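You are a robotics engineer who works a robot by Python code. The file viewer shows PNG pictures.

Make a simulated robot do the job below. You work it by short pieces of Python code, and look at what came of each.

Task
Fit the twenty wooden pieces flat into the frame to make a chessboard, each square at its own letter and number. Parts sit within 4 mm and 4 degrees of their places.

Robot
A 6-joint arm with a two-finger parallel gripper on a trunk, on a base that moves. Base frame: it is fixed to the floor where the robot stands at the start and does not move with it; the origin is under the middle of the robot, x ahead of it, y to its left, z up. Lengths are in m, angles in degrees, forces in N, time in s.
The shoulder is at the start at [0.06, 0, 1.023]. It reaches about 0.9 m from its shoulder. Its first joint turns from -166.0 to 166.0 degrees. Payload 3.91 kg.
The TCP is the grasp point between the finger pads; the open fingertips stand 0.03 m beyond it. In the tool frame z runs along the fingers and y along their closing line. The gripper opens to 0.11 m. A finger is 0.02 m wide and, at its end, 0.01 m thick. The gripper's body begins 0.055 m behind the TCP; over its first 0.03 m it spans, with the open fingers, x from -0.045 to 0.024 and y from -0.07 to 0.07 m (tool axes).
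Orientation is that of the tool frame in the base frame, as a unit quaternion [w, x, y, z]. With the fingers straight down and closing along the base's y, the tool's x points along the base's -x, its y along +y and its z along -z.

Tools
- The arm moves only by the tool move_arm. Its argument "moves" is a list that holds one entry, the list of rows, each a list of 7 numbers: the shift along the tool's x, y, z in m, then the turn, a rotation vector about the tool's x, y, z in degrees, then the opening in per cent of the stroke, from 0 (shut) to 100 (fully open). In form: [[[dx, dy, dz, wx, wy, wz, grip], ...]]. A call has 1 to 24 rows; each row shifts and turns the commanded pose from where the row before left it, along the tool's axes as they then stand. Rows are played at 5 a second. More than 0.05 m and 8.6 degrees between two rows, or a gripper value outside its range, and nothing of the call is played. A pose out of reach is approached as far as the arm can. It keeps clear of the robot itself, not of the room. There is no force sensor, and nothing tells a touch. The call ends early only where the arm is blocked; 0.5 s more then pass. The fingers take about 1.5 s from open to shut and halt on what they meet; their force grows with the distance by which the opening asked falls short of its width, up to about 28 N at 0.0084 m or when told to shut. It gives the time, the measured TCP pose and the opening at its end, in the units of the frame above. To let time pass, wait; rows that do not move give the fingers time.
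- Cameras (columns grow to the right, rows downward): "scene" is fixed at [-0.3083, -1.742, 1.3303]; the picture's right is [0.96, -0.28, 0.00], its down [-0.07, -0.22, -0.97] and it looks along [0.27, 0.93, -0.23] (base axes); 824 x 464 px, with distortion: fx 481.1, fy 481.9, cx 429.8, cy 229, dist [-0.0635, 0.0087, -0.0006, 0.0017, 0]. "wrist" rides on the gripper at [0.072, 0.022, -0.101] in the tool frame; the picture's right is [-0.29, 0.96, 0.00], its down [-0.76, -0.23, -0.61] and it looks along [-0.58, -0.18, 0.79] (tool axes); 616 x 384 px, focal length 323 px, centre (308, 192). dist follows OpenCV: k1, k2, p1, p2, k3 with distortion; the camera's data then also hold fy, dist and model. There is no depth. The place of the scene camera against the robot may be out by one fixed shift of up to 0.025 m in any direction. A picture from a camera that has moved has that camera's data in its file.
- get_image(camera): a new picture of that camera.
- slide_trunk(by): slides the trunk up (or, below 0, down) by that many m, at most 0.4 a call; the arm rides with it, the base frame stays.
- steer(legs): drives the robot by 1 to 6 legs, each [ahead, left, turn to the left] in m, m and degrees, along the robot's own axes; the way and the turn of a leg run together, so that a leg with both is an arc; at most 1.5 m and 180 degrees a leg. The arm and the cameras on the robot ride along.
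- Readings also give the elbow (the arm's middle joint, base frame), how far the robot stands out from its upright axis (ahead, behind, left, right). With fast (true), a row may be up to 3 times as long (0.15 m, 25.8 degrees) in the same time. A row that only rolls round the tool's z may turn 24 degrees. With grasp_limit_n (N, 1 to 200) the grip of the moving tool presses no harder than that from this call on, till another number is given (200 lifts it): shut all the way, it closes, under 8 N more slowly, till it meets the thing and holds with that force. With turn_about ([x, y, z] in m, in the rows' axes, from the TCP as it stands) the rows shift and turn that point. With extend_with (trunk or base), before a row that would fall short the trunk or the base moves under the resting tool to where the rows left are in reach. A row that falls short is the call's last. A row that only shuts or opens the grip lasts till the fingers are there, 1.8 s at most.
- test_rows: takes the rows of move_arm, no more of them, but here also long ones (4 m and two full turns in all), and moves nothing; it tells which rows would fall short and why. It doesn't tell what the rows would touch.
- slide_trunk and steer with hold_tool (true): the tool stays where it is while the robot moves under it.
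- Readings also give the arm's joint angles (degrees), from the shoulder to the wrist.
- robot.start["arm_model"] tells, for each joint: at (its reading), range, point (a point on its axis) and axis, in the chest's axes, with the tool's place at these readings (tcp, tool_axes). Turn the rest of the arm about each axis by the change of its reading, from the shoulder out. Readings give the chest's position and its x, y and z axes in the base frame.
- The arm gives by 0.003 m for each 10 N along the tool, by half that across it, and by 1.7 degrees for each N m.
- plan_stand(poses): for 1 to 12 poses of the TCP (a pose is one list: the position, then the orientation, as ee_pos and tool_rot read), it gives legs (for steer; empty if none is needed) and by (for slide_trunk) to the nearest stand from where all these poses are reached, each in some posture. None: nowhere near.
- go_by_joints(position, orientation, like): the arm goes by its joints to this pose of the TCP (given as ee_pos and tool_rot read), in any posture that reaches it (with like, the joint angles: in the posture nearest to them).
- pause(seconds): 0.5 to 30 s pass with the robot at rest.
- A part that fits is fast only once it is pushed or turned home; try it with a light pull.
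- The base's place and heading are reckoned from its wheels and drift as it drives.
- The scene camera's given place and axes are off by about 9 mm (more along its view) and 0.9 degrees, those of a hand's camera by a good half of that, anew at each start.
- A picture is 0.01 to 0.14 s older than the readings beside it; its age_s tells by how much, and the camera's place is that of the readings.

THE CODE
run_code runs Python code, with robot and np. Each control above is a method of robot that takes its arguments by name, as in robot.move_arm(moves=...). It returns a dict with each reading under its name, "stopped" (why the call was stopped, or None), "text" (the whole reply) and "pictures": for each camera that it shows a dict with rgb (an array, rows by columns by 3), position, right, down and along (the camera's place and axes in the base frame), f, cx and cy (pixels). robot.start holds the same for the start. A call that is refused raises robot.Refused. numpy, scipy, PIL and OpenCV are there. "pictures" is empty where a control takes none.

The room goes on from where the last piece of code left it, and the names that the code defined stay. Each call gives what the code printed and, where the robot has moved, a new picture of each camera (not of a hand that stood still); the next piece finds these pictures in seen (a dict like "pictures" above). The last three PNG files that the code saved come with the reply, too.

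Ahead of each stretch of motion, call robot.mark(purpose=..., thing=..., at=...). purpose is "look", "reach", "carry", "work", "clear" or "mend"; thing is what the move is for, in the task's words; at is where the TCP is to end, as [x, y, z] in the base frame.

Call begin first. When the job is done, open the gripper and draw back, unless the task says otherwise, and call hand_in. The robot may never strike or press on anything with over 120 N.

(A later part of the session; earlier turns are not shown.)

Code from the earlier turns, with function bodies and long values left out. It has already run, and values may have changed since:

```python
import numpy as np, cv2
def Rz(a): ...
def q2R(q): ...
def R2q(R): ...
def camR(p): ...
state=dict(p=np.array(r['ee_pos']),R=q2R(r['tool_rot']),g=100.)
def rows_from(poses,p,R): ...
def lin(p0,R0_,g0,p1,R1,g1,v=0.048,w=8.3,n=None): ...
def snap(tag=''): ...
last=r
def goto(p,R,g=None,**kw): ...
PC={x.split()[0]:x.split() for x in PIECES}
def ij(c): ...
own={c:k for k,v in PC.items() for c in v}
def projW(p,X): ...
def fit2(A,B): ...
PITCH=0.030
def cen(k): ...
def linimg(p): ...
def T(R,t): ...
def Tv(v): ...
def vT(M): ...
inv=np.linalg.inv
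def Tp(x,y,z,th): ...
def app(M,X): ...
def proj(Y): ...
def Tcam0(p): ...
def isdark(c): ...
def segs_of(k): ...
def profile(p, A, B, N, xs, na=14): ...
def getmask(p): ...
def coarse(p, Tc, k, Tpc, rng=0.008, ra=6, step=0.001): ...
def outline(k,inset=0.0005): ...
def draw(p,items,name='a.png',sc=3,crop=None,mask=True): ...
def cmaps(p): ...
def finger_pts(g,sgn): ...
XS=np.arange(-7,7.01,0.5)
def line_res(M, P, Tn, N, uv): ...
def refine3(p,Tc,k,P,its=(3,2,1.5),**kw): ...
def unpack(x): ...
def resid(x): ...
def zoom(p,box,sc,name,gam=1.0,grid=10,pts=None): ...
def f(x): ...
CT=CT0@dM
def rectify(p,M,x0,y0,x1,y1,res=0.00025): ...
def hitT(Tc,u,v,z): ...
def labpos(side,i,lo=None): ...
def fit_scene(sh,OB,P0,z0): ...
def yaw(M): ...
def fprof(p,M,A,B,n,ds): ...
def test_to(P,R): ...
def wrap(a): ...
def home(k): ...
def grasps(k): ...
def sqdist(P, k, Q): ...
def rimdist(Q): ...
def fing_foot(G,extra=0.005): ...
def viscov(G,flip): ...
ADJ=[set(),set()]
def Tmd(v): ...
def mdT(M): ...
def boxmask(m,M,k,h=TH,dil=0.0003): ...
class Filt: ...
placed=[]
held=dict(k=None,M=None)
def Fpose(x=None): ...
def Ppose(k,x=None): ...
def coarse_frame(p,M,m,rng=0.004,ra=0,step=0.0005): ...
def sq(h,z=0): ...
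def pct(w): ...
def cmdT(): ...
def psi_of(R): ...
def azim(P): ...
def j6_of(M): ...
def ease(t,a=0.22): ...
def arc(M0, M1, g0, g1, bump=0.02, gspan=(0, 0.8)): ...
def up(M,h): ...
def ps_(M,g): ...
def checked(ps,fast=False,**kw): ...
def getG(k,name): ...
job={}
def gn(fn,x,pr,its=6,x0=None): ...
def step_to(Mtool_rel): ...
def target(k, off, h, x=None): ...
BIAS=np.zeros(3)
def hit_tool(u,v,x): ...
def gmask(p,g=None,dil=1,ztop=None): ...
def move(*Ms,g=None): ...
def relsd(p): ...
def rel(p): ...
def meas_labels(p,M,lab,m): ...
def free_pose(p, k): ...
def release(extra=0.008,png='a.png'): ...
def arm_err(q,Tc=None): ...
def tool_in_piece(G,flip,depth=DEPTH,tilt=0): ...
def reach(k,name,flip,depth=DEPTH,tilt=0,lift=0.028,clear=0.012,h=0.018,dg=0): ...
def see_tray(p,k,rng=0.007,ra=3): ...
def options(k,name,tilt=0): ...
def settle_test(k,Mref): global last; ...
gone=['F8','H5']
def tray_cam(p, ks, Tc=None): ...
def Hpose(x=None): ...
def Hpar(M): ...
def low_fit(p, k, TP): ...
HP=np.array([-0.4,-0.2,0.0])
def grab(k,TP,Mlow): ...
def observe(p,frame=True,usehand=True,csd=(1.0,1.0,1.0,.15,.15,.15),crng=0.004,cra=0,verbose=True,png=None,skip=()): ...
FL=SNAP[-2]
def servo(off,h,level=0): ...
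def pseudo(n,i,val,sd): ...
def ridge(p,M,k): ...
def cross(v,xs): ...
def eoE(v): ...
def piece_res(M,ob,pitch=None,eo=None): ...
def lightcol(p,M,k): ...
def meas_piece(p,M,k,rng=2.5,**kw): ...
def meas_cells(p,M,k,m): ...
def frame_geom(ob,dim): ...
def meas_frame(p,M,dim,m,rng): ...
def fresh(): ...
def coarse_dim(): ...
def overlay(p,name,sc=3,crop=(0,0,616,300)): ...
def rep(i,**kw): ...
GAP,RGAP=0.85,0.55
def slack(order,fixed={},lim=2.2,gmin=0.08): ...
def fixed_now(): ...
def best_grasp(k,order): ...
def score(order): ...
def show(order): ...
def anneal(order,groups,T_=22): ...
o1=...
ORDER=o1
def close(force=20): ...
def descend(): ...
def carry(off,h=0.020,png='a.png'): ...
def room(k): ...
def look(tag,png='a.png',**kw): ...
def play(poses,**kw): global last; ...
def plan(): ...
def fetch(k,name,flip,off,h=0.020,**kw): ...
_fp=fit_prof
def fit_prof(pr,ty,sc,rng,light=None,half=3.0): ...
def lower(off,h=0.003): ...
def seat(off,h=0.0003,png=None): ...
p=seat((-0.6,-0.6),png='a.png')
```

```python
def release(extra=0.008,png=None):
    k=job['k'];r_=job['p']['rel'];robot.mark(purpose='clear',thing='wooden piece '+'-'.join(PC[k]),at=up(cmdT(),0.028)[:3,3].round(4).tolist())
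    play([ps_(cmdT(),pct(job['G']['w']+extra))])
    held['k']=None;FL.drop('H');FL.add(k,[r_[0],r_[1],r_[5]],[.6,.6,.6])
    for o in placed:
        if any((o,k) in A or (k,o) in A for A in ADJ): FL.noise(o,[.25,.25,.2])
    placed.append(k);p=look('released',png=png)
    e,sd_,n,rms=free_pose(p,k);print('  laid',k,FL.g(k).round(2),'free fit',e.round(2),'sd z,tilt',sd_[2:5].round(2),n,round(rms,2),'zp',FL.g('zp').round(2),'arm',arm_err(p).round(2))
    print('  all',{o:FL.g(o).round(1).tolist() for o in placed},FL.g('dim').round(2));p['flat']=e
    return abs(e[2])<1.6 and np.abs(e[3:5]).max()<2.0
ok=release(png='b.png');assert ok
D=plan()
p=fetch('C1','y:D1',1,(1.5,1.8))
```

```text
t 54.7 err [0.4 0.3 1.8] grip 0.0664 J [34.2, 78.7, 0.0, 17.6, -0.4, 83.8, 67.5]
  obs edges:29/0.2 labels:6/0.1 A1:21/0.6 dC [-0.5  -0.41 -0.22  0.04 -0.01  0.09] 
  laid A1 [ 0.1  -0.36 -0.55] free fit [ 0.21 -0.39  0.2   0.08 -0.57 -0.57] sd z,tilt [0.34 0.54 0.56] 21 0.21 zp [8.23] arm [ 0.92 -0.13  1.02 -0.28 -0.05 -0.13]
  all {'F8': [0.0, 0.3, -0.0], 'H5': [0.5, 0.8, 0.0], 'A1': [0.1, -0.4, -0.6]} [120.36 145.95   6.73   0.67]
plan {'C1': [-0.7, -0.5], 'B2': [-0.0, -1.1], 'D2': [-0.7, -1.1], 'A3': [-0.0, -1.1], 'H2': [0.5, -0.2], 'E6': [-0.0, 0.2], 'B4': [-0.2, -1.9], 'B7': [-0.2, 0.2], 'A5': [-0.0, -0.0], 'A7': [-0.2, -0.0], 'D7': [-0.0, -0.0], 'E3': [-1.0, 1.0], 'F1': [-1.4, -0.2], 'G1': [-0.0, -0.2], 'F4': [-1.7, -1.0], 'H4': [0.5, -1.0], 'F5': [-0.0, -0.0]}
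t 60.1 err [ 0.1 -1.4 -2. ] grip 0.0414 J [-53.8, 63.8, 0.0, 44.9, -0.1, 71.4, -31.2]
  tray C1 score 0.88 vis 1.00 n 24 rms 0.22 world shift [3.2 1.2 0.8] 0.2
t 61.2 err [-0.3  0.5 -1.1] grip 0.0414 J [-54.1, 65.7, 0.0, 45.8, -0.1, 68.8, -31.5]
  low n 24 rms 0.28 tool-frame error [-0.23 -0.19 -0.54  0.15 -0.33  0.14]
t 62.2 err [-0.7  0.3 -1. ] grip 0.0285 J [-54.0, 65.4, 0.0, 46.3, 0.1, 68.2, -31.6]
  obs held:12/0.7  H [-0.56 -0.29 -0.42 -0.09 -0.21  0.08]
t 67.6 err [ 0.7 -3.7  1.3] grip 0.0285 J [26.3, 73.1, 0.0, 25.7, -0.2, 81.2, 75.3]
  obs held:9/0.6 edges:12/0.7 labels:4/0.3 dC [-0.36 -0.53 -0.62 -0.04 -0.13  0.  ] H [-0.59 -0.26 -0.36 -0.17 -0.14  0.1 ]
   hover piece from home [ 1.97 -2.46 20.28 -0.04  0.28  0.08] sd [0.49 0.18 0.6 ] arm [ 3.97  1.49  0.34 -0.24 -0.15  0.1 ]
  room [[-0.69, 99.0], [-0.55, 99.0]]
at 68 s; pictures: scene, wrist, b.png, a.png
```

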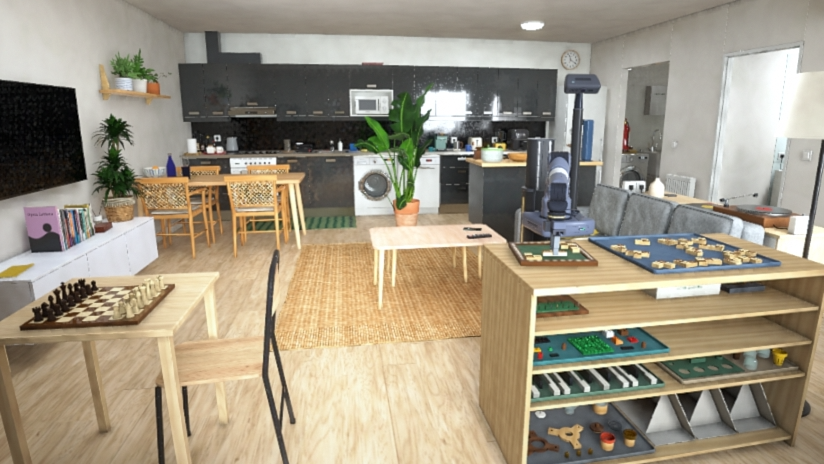

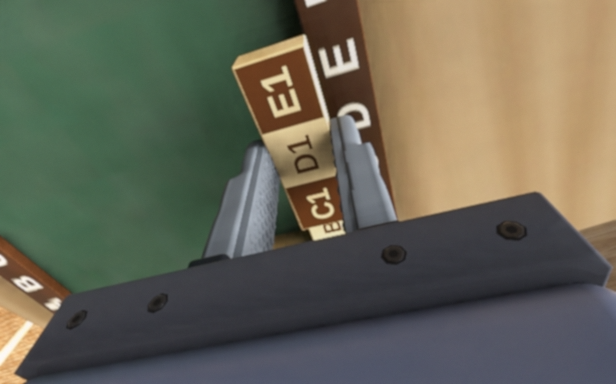

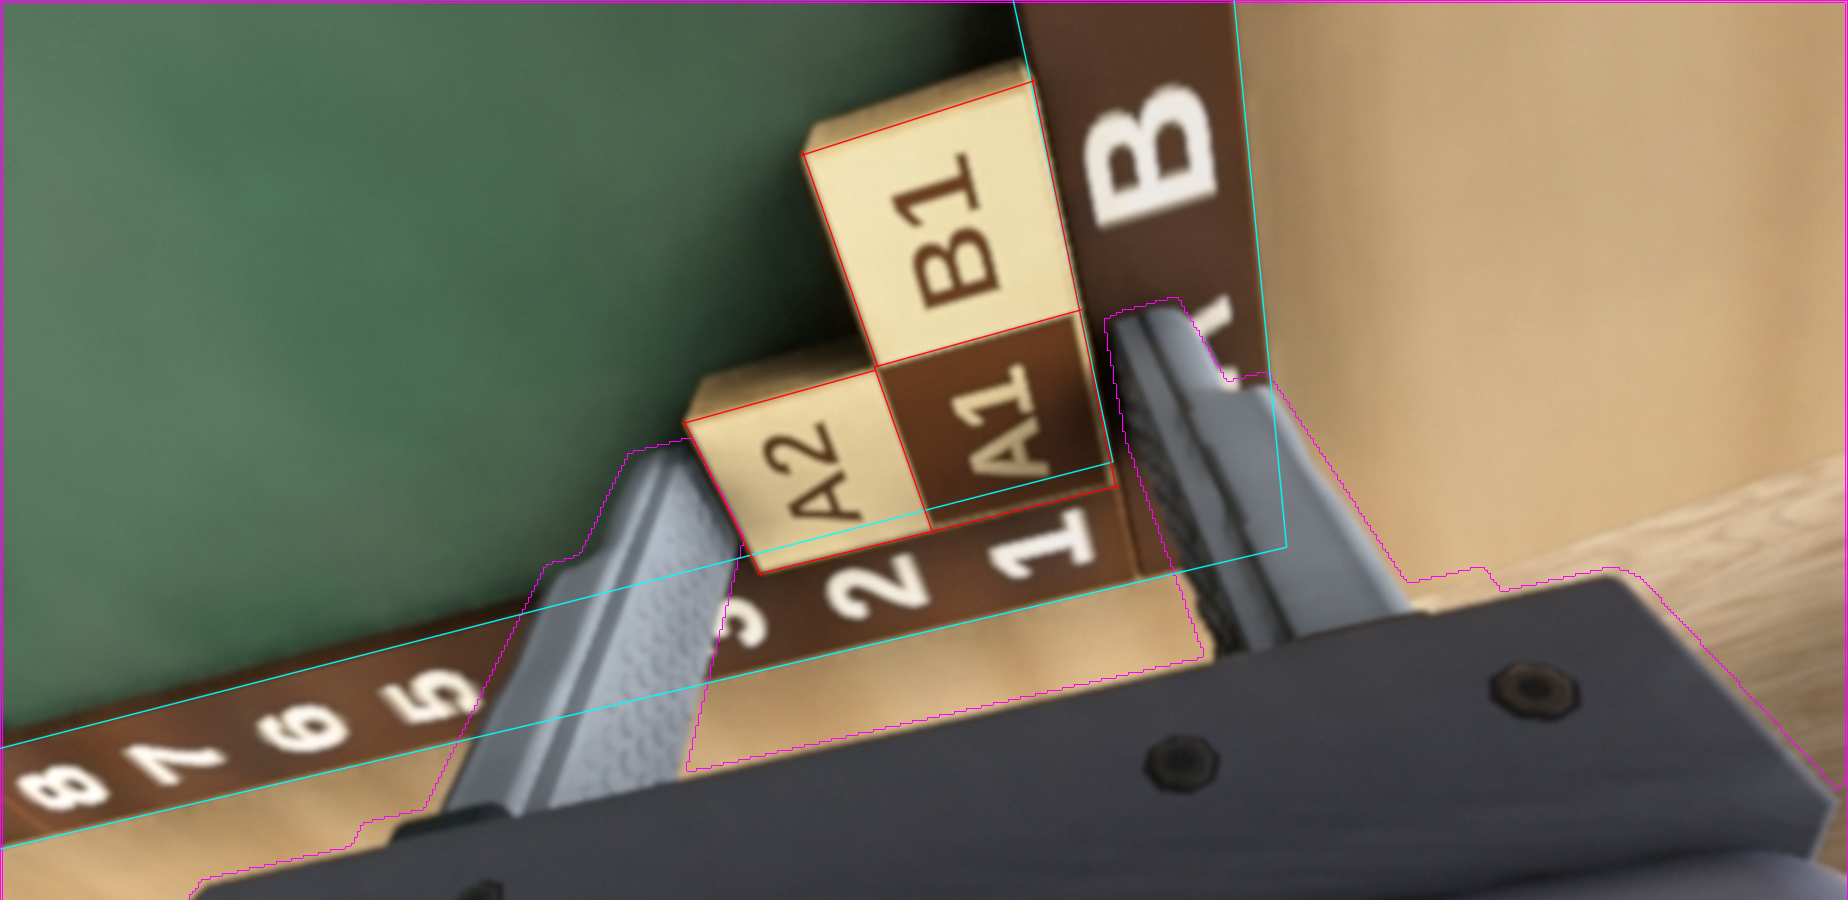

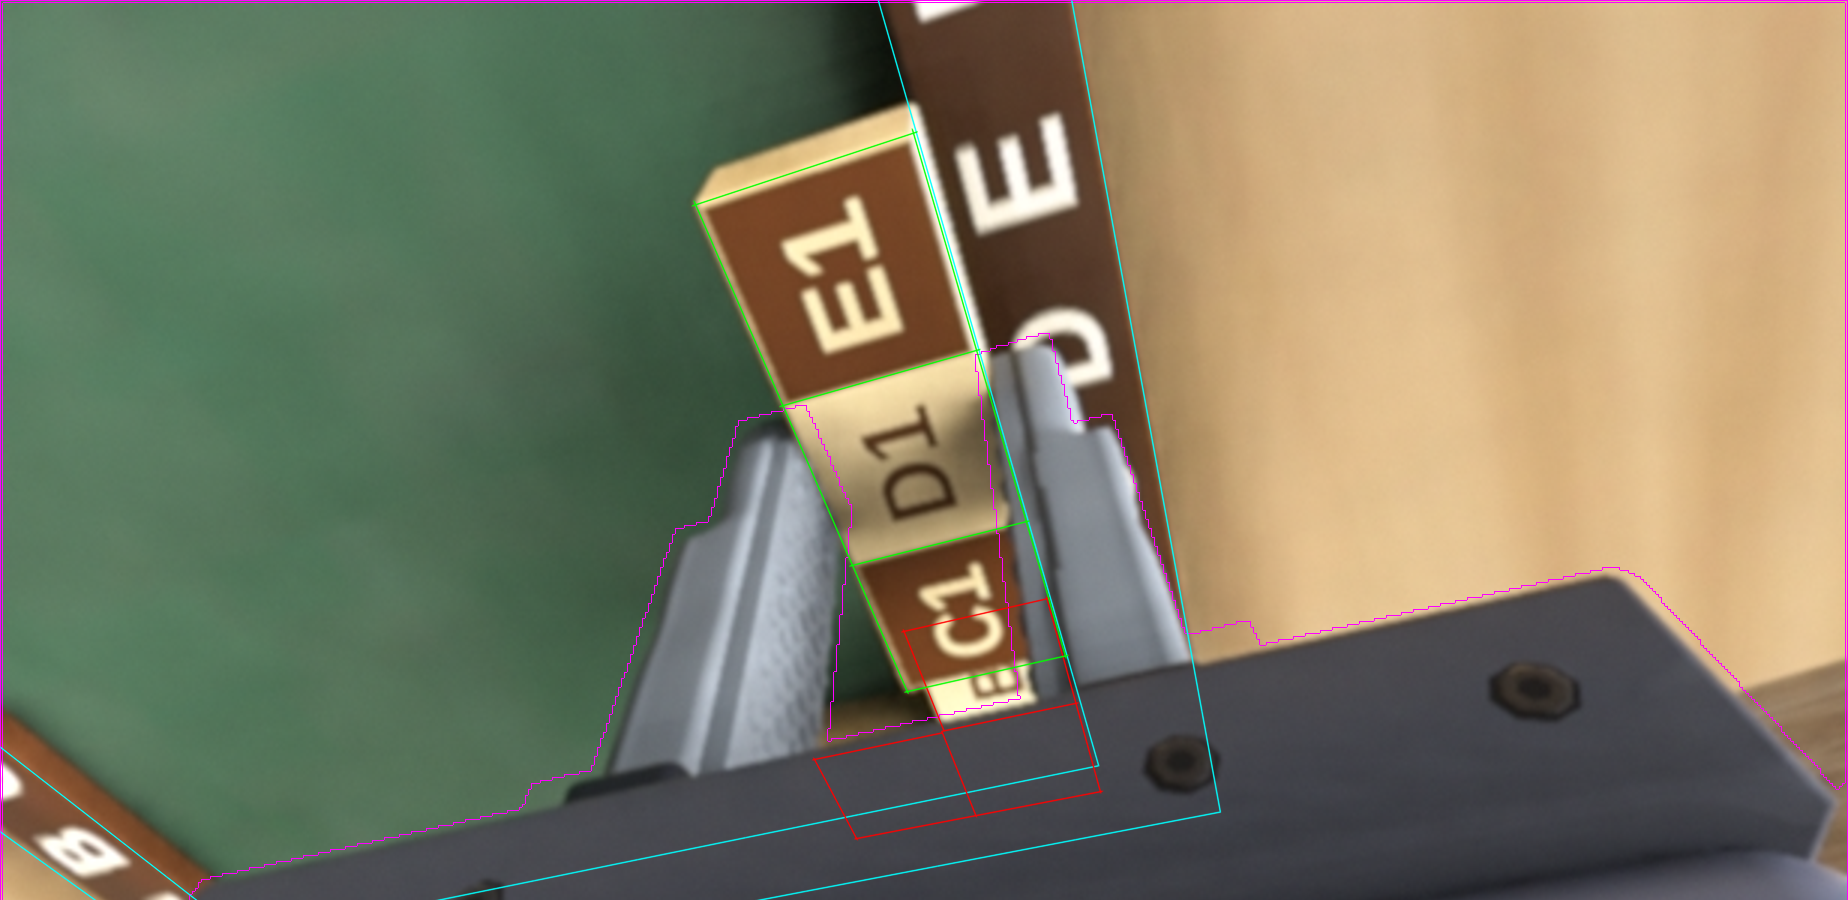

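```python
p=lower((1.8,1.5));print(last['text'][:200])
```

```text
t 68.6 err [-0.9 -1.1 -2. ] grip 0.0285 J [26.5, 73.5, 0.0, 28.3, -0.2, 78.3, 75.1]
  obs edges:10/0.9 labels:2/0.2 dC [ 0.26  0.12 -0.63 -0.02  0.05 -0.02] H [-0.59 -0.26 -0.36 -0.17 -0.14  0.1 ]
   in piece from home [ 0.97  2.61  2.18 -0.03  0.26  0.08] sd [0.56 0.17 0.56] arm [ 3.06  0.35 -0.6  -0.23 -0.13  0.18]
time: 68.6
ee_pos: [0.6791, -0.1821, 0.8503]
tool_rot: [-0.002, 0.993, -0.119, -0.001]
grip_width: 0.0285
joint angles: [26.5, 73.5, 0.0, 28.3, -0.2, 78.3, 75.1]
elbow: [0.8311, 0.1003, 1.1557]
joints
at 69 s; pictures: scene, wrist
```

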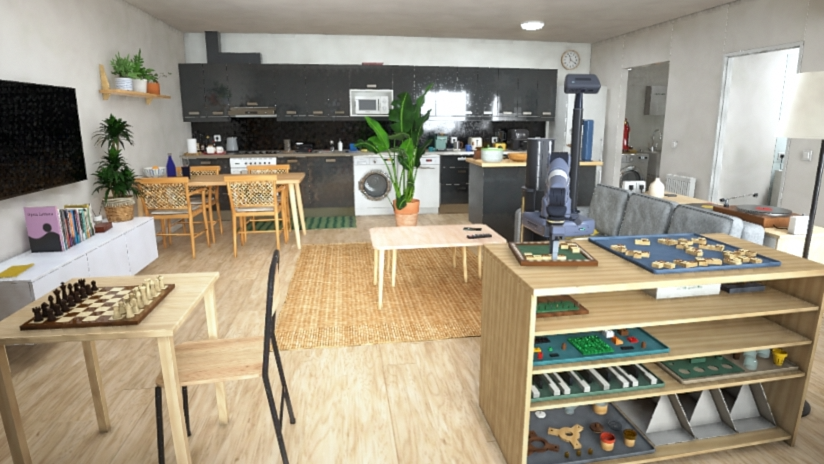

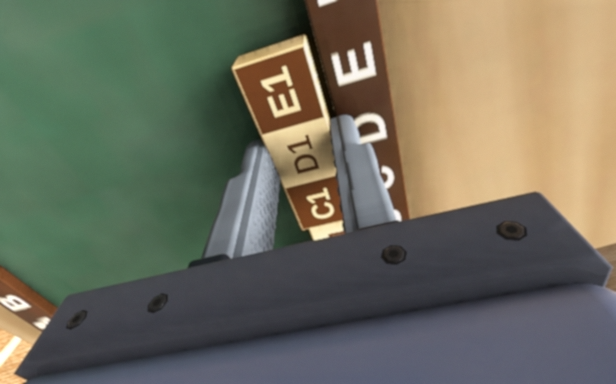

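```python
p=seat((-1.0,-0.6),png='a.png')
```

```text
t 69.1 err [ 0.2 -1.3  0.3] grip 0.0285 J [26.6, 74.3, 0.0, 26.7, -0.2, 79.1, 75.1]
  obs edges:10/0.7 labels:2/0.2 dC [-0.31 -0.27 -0.46 -0.04 -0.07 -0.04] H [-0.59 -0.26 -0.36 -0.17 -0.14  0.1 ]
   down piece from home [-0.36 -0.95  0.64  0.08  0.26  0.06] sd [0.55 0.17 0.59] arm [ 3.36  1.01 -0.27 -0.24 -0.03  0.24]
at 69 s; pictures: scene, wrist, a.png
```

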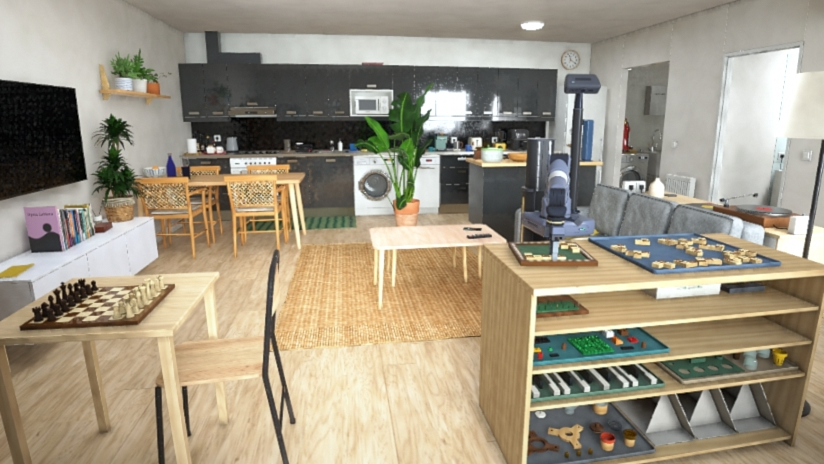

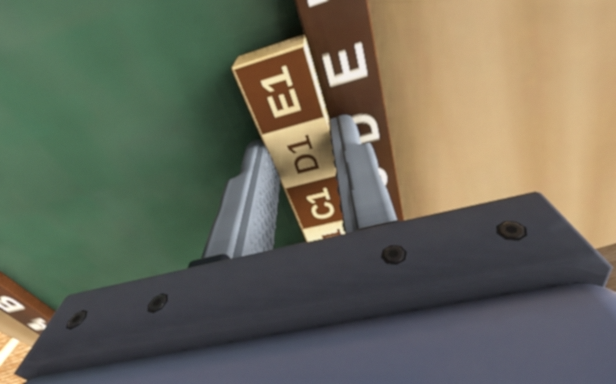

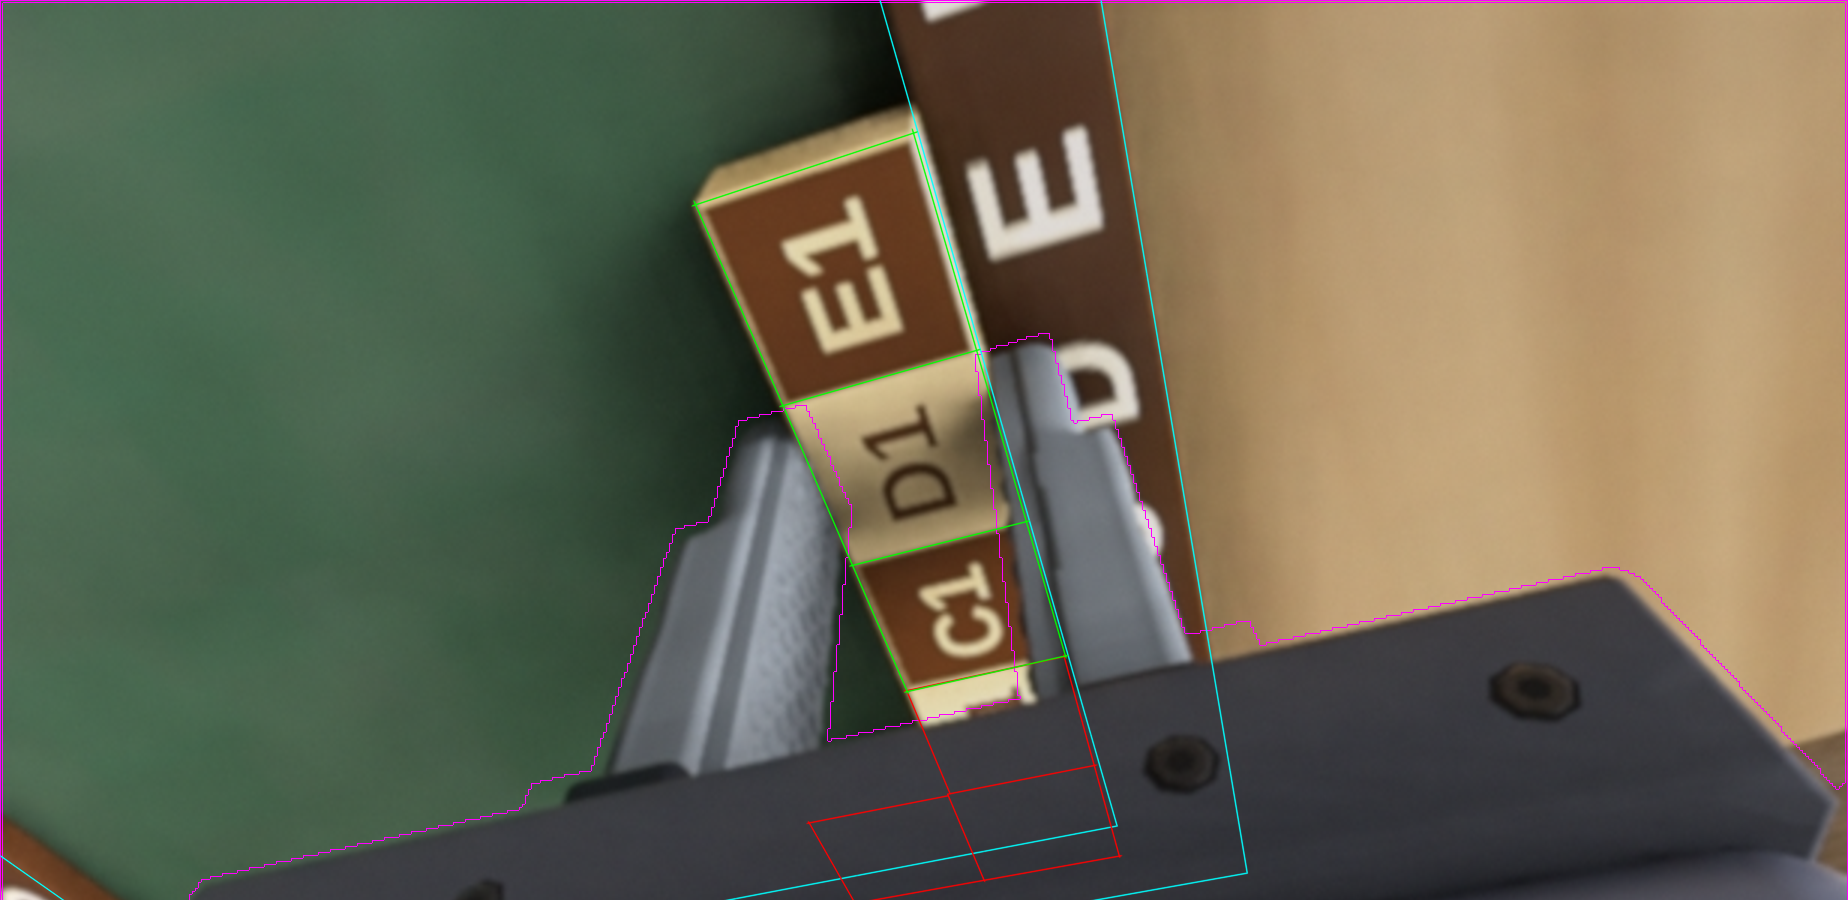

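```python
ok=release();assert ok
D=plan()
p=fetch('B2','x:B3',1,(1.8,1.5))
```

```text
t 69.8 err [ 0.1 -1.   0.1] grip 0.0365 J [26.6, 74.4, 0.0, 26.6, -0.2, 79.1, 75.5]
  obs edges:6/0.6 labels:2/0.2 C1:14/0.6 dC [ 1.19 -0.77 -0.61 -0.01  0.06 -0.01] 
  laid C1 [-0.14 -0.44 -0.39] free fit [ 0.16 -0.6   0.59  0.29 -0.47 -0.54] sd z,tilt [0.74 0.72 0.56] 14 0.24 zp [8.26] arm [ 2.73  0.68  0.31 -0.21 -0.14 -0.24]
  all {'F8': [0.1, 0.3, -0.0], 'H5': [0.6, 0.8, 0.0], 'A1': [0.1, -0.4, -0.6], 'C1': [-0.1, -0.4, -0.4]} [120.38 145.97   6.66   0.67]
plan {'B2': [-0.0, -1.2], 'D2': [-0.2, -1.2], 'A3': [-0.0, -1.2], 'H2': [0.5, -0.2], 'E6': [-0.0, 0.2], 'B4': [-0.2, -1.9], 'B7': [-0.2, 0.2], 'A5': [-0.0, -0.0], 'A7': [-0.2, -0.0], 'D7': [-0.0, -0.0], 'E3': [-1.0, 1.0], 'F1': [-0.9, -0.2], 'G1': [-0.0, -0.2], 'F4': [-1.7, -1.0], 'H4': [0.5, -1.0], 'F5': [-0.0, -0.0]}
t 74.8 err [ 0.2  0.  -0.4] grip 0.0409 J [-45.8, 68.7, 0.0, 35.0, -0.1, 76.6, -6.9]
  tray B2 score 0.82 vis 0.73 n 17 rms 0.15 world shift [ 4.2  1.8 -0.9] 0.1
t 75.8 err [-0.3  0.2 -0.2] grip 0.0409 J [-46.0, 70.6, 0.0, 35.5, -0.1, 74.1, -6.7]
  low n 17 rms 0.24 tool-frame error [ 0.23  0.02 -0.06 -0.06 -0.31 -0.18]
t 76.9 err [-0.3  0.1 -0.2] grip 0.0282 J [-45.9, 70.4, 0.0, 36.0, 0.2, 73.5, -6.8]
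  obs held:7/0.6  H [-0.04 -0.4   0.06 -0.16 -0.16  0.02]
t 82.8 err [ 1.7 -0.7 -0.5] grip 0.0282 J [33.0, 64.6, 0.0, 42.5, -0.3, 73.1, -21.4]
  obs held:8/0.9 edges:20/0.5 labels:8/0.3 C1:9/0.4 dC [-0.66 -0.4  -0.23 -0.02 -0.02  0.05] H [-0.08 -0.35 -0.01 -0.22 -0.07  0.04]
   hover piece from home [ 1.28 -0.28 23.07  0.2  -0.15  0.12] sd [0.24 0.33 0.4 ] arm [ 2.15  0.39 -0.99  0.05  0.19  0.15]
  room [[-0.4, 99.0], [-0.88, 99.0]]
at 83 s; pictures: scene, wrist, a.png
```

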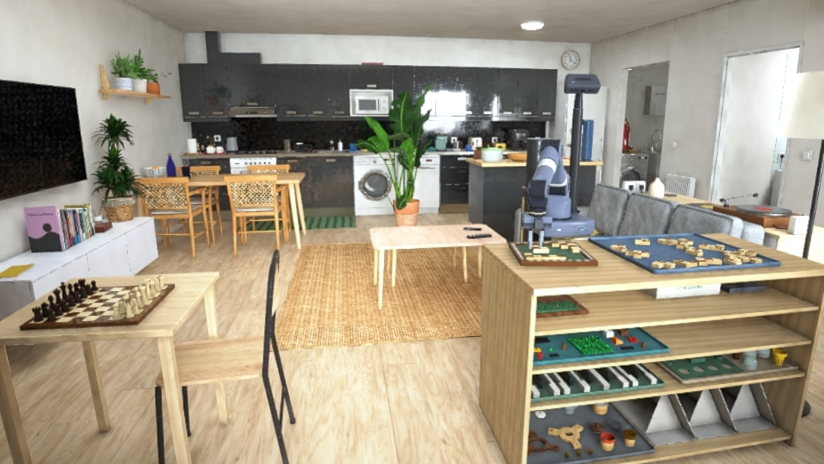

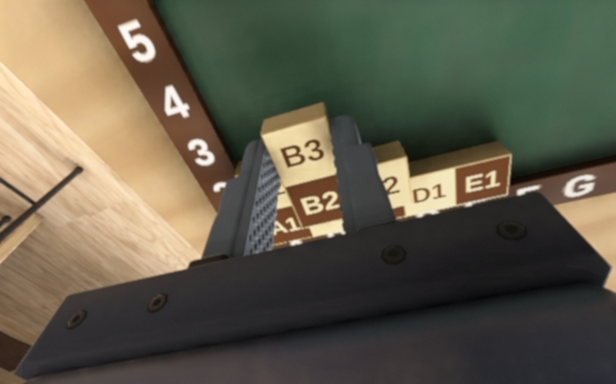

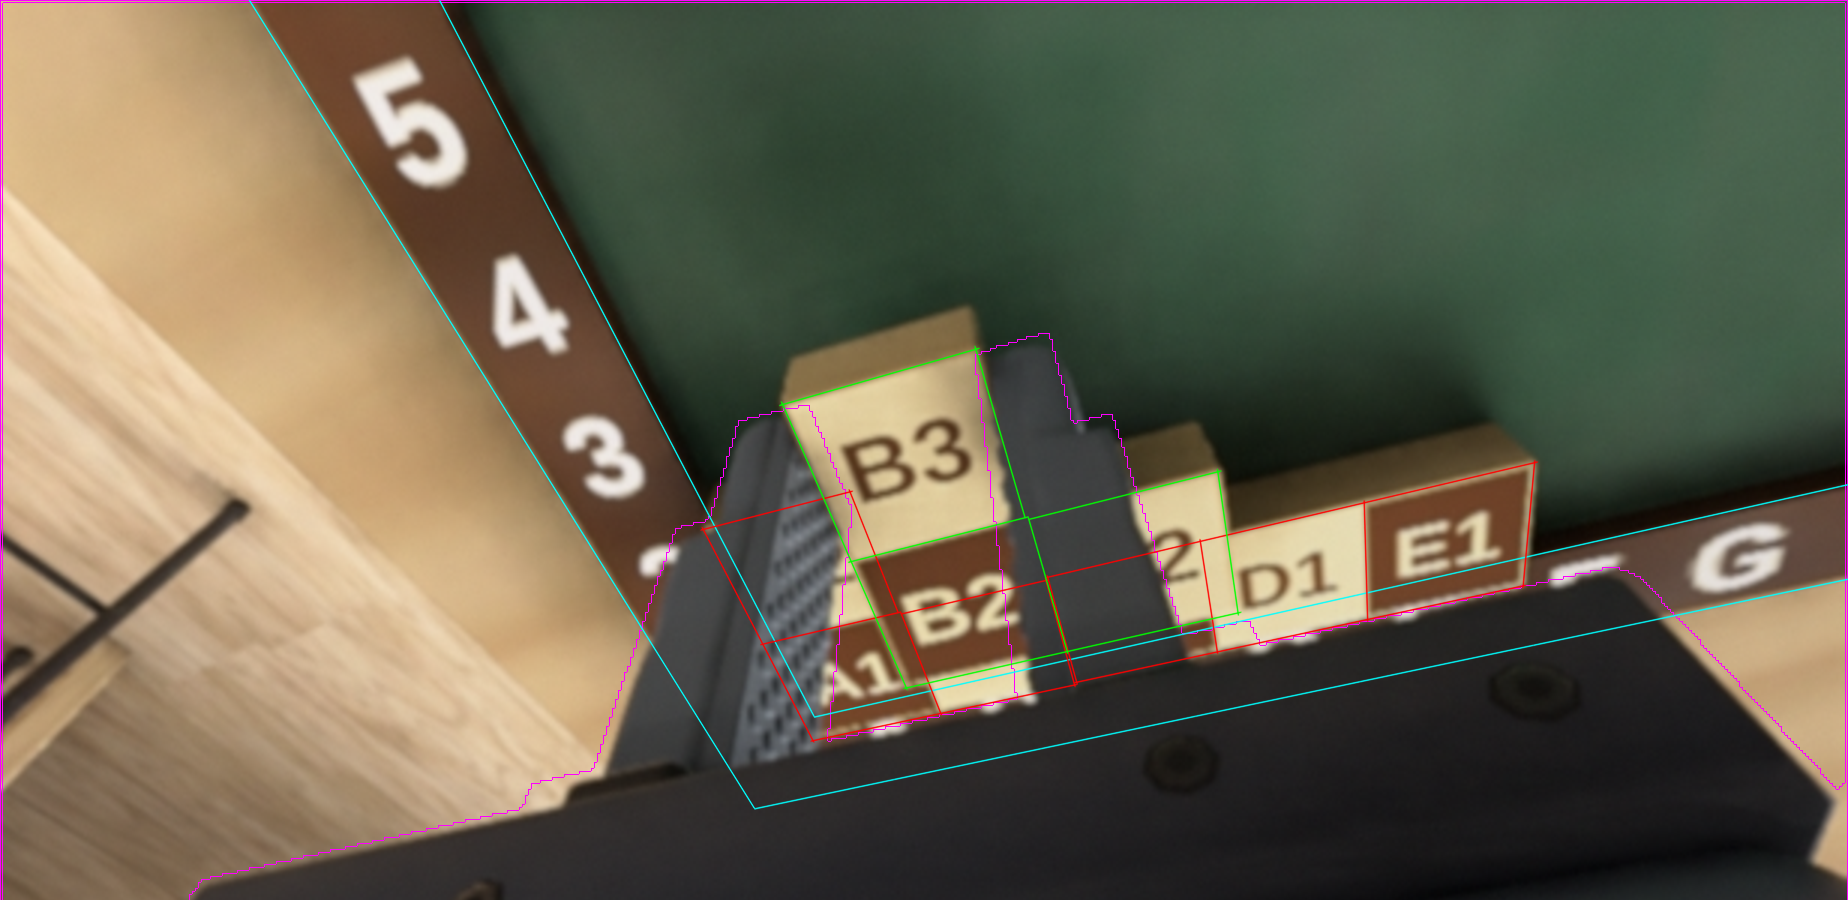

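```python
p=lower((1.5,1.0));assert p['rel'][2]<5
print(room('B2')[0].round(2).tolist())
p=seat((-0.7,-1.5),png='a.png')
```

```text
t 83.6 err [ 0.1 -1.4 -1.1] grip 0.0282 J [33.1, 65.8, 0.0, 43.7, -0.3, 70.7, -21.5]
  obs edges:19/0.3 labels:6/0.1 C1:3/0.2 dC [-0.96 -0.14  0.61 -0.03 -0.05  0.08] H [-0.08 -0.35 -0.01 -0.22 -0.07  0.04]
   in piece from home [ 0.8   2.02  2.84  0.23 -0.23  0.14] sd [0.31 0.38 0.47] arm [ 1.46 -0.45 -1.03  0.1   0.26  0.3 ]
[[-0.4, 99.0], [-0.85, 99.0]]
t 84.2 err [ 0.6 -1.2  0.5] grip 0.0282 J [33.1, 66.7, 0.0, 42.4, -0.3, 71.3, -21.0]
  obs edges:19/0.3 labels:6/0.1 C1:4/0.3 dC [-1.12 -0.19  0.87  0.02 -0.01  0.04] H [-0.08 -0.35 -0.01 -0.22 -0.07  0.04]
   down piece from home [-0.63 -1.31  0.31  0.28 -0.14 -0.36] sd [0.3  0.37 0.45] arm [ 1.07 -0.06 -0.84 -0.01  0.27 -0.06]
at 84 s; pictures: scene, wrist, a.png
```

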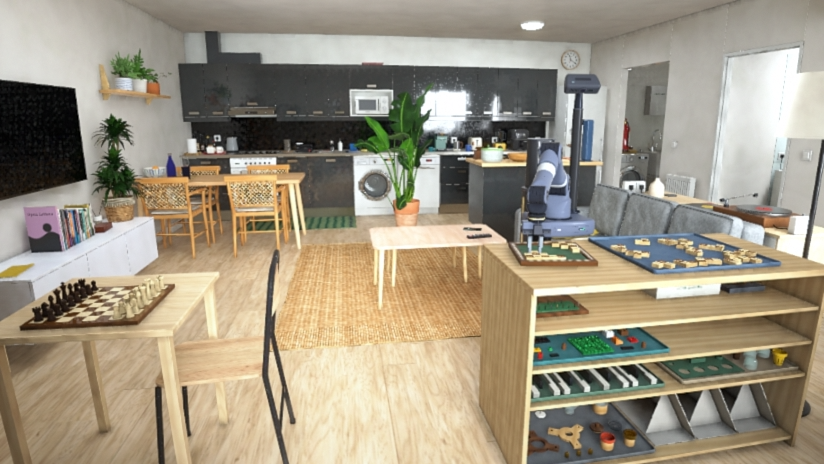

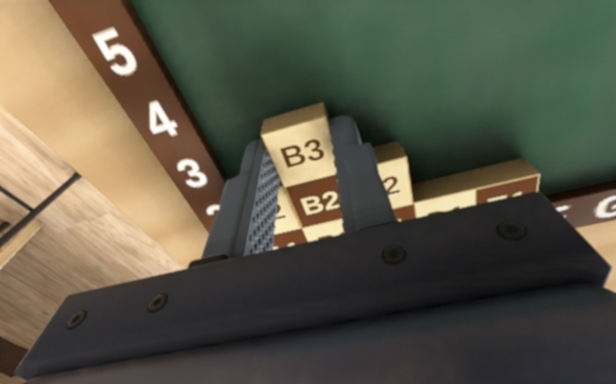

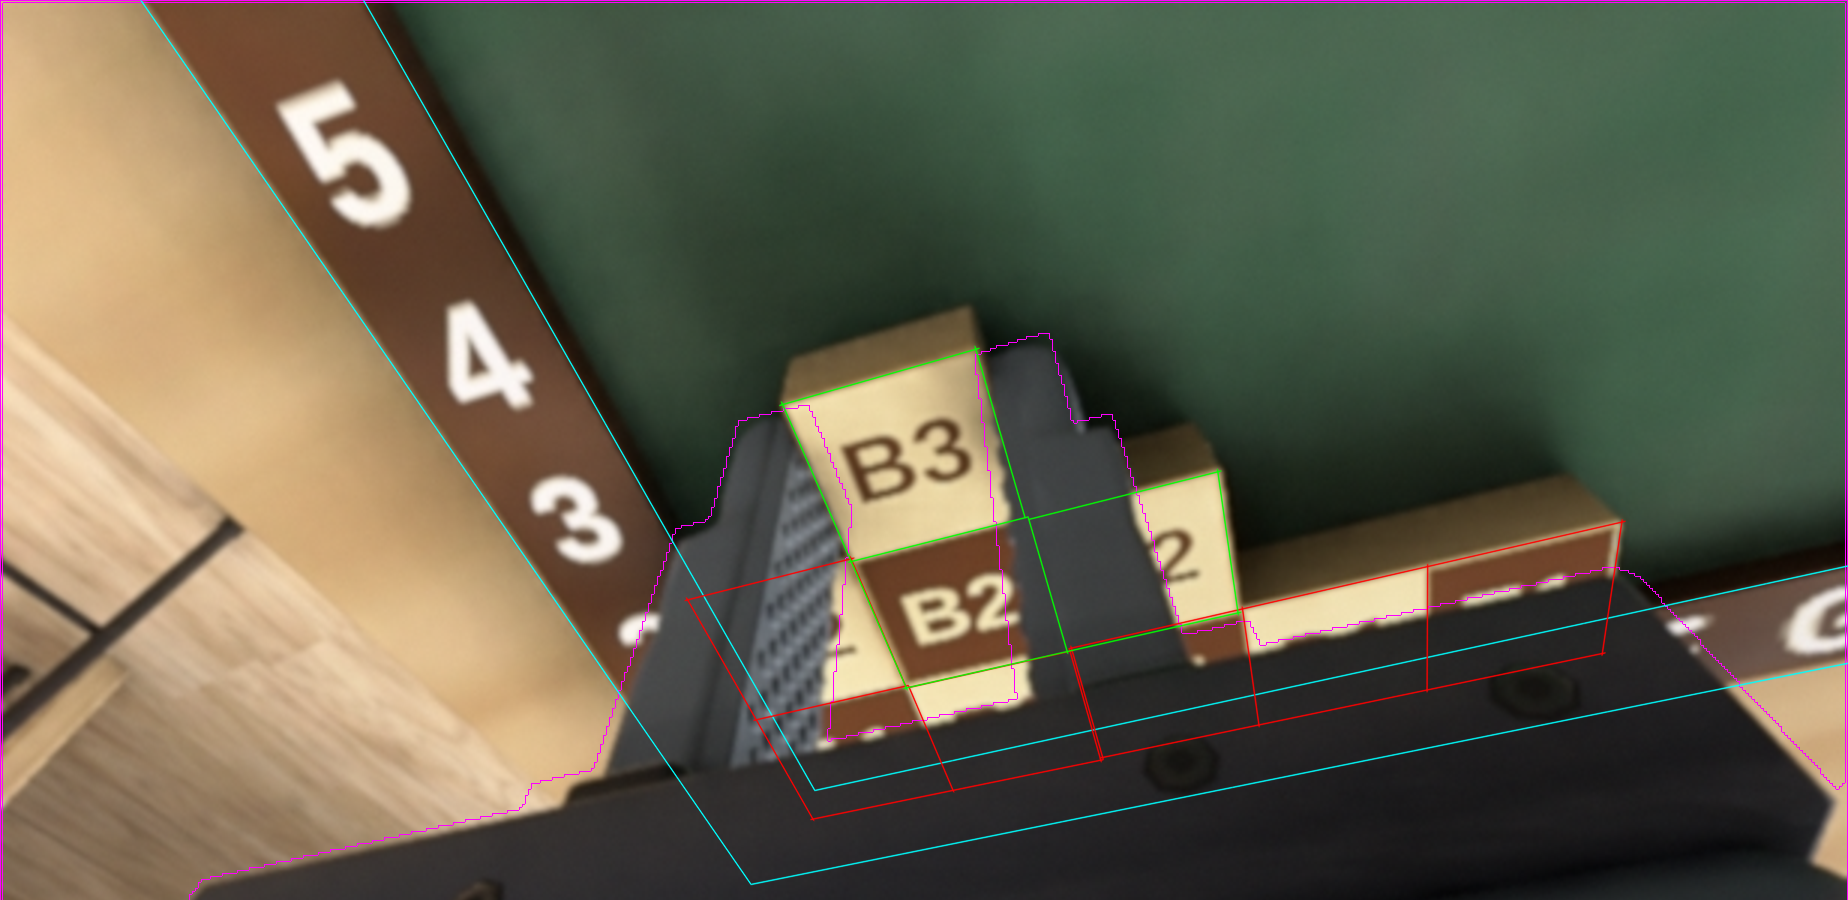

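```python
FL.noise('A1',[.3,.3,.3]);FL.noise('C1',[.2,.3,.3])
ok=release();assert ok
D=plan()
p=fetch('D2','x:D2',1,(1.5,1.5),depth=0.005)
```

```text
t 84.8 err [ 0.3 -1.   0.7] grip 0.0365 J [33.1, 66.7, 0.0, 42.3, -0.3, 71.3, -21.0]
  obs edges:19/0.3 labels:4/0.2 A1:1/0.1 C1:4/0.1 B2:11/0.6 dC [-0.83 -0.18  0.62 -0.03 -0.    0.01] 
  laid B2 [-0.34 -0.67 -0.12] free fit [-0.34 -0.54  0.15  1.07  0.23 -0.52] sd z,tilt [0.66 0.89 0.98] 11 0.65 zp [8.14] arm [ 1.03 -0.1  -0.42 -0.04  0.25 -0.03]
  all {'F8': [0.0, 0.3, -0.1], 'H5': [0.5, 0.8, 0.0], 'A1': [0.1, -0.1, -0.6], 'C1': [-0.6, -0.4, -0.3], 'B2': [-0.3, -0.7, -0.1]} [120.25 145.92   6.64   0.72]
plan {'D2': [-0.6, -0.7], 'A3': [-0.0, -0.9], 'H2': [0.5, -0.2], 'E6': [-0.0, 0.2], 'B4': [-0.2, -1.4], 'B7': [-0.2, 0.2], 'A5': [-0.0, -0.0], 'A7': [-0.2, -0.0], 'D7': [-0.0, -0.0], 'E3': [-1.0, 1.0], 'F1': [-1.3, -0.2], 'G1': [-0.0, -0.2], 'F4': [-1.7, -1.0], 'H4': [0.5, -1.0], 'F5': [-0.0, -0.0]}
t 90.0 err [-0.9 -1.4 -1. ] grip 0.0405 J [-7.9, 44.8, 0.0, 82.8, 0.0, 52.3, -100.4]
  tray D2 score 0.87 vis 1.00 n 23 rms 0.36 world shift [4.8 2.3 0.1] -0.0
t 91.0 err [ 0.8 -0.7 -0.9] grip 0.0405 J [-8.2, 46.9, 0.0, 83.9, 0.0, 49.2, -100.1]
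  low n 21 rms 0.47 tool-frame error [ 0.71 -0.32  0.27  0.11 -0.05  0.04]
t 92.1 err [-0.3 -1.5 -0.3] grip 0.0282 J [-8.2, 47.0, 0.0, 83.5, -0.1, 49.7, -100.0]
  obs held:18/0.7  H [ 0.11 -0.17  0.13 -0.11 -0.13  0.07]
t 97.7 err [-0.9 -0.2  1.6] grip 0.0282 J [27.0, 66.0, 0.0, 39.6, -0.6, 74.4, -15.2]
  obs held:20/0.9 edges:47/0.4 labels:10/0.4 A1:13/0.6 C1:4/1.0 B2:5/0.8 dC [-0.28 -0.2   0.42 -0.14  0.05 -0.09] H [-0.04 -0.06  0.23  0.03  0.08  0.06]
   hover piece from home [ 0.76  1.36 21.36  0.11  0.52  0.2 ] sd [0.2  0.17 0.25] arm [ 0.15 -0.31  1.38 -0.26 -0.12  0.17]
  room [[-1.17, 99.0], [-1.41, 99.0]]
at 98 s; pictures: scene, wrist, a.png
```

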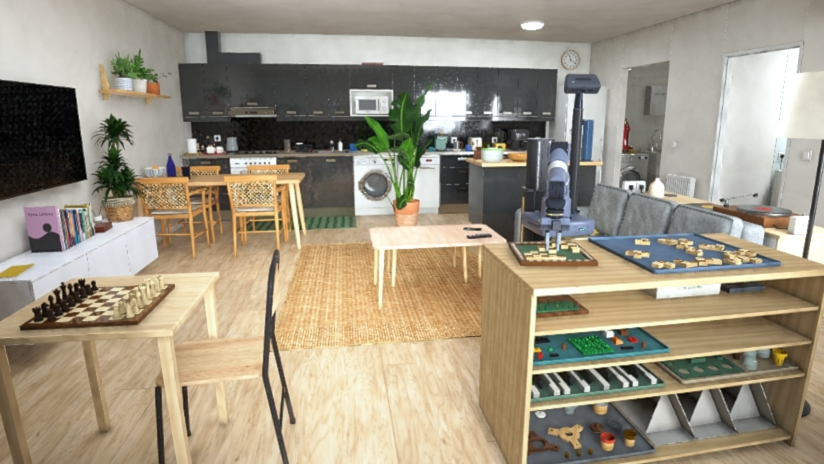

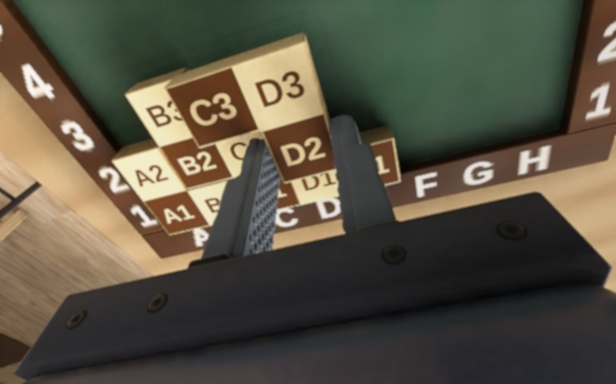

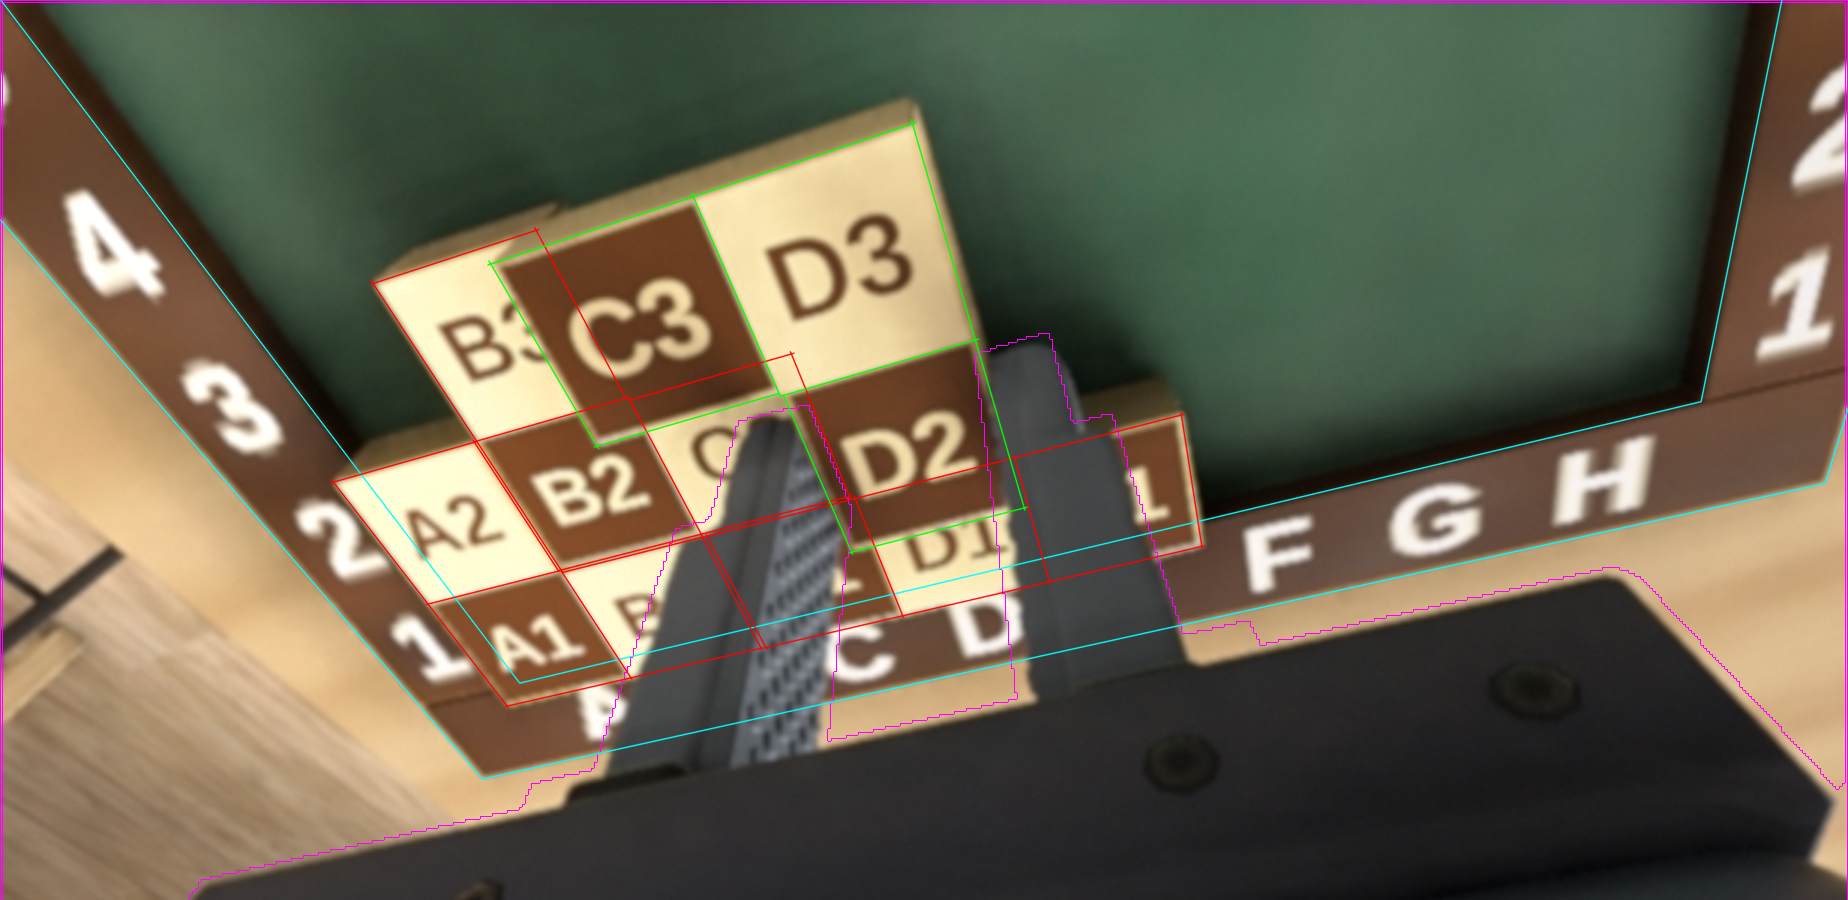

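```python
def hdrop(margin=0.001): return job['depth']-FL.g('H')[2]/1e3+margin
print({o:FL.g(o).round(1).tolist() for o in placed})
p=lower((0.8,0.8),hdrop(0.003));assert p['rel'][2]<11
p=seat((-1.3,-1.7),hdrop(),png='a.png')
```

```text
{'F8': [0.0, 0.3, -0.0], 'H5': [0.5, 0.8, 0.0], 'A1': [-0.1, -0.2, -0.4], 'C1': [-0.2, -0.6, -0.1], 'B2': [-0.4, -0.7, -0.2]}
t 98.5 err [-1.2 -0.8 -1. ] grip 0.0282 J [27.2, 67.5, 0.0, 39.3, -0.2, 73.4, -15.1]
  obs edges:32/0.4 labels:6/0.5 A1:12/0.7 C1:4/0.8 B2:10/0.5 dC [-0.27 -0.77  0.14 -0.12  0.02 -0.06] H [-0.04 -0.06  0.23  0.03  0.08  0.06]
   in piece from home [ 0.31  0.35  6.72  0.2   0.03 -0.29] sd [0.17 0.16 0.25] arm [ 1.1  -0.99  0.43  0.18  0.12 -0.13]
t 99.0 err [-1.4  0.2  1.5] grip 0.0282 J [27.2, 68.0, 0.0, 38.4, -0.3, 74.0, -15.5]
  obs edges:32/0.6 labels:6/1.1 A1:13/1.3 C1:4/0.6 B2:7/1.6 dC [ 0.18 -0.46  0.3  -0.09 -0.1   0.1 ] H [-0.04 -0.06  0.23  0.03  0.08  0.06]
   down piece from home [-0.63 -0.92  6.79  0.29  0.15 -0.03] sd [0.17 0.16 0.25] arm [ 0.19 -0.38  1.48  0.03  0.17 -0.15]
at 99 s; pictures: scene, wrist, a.png
```

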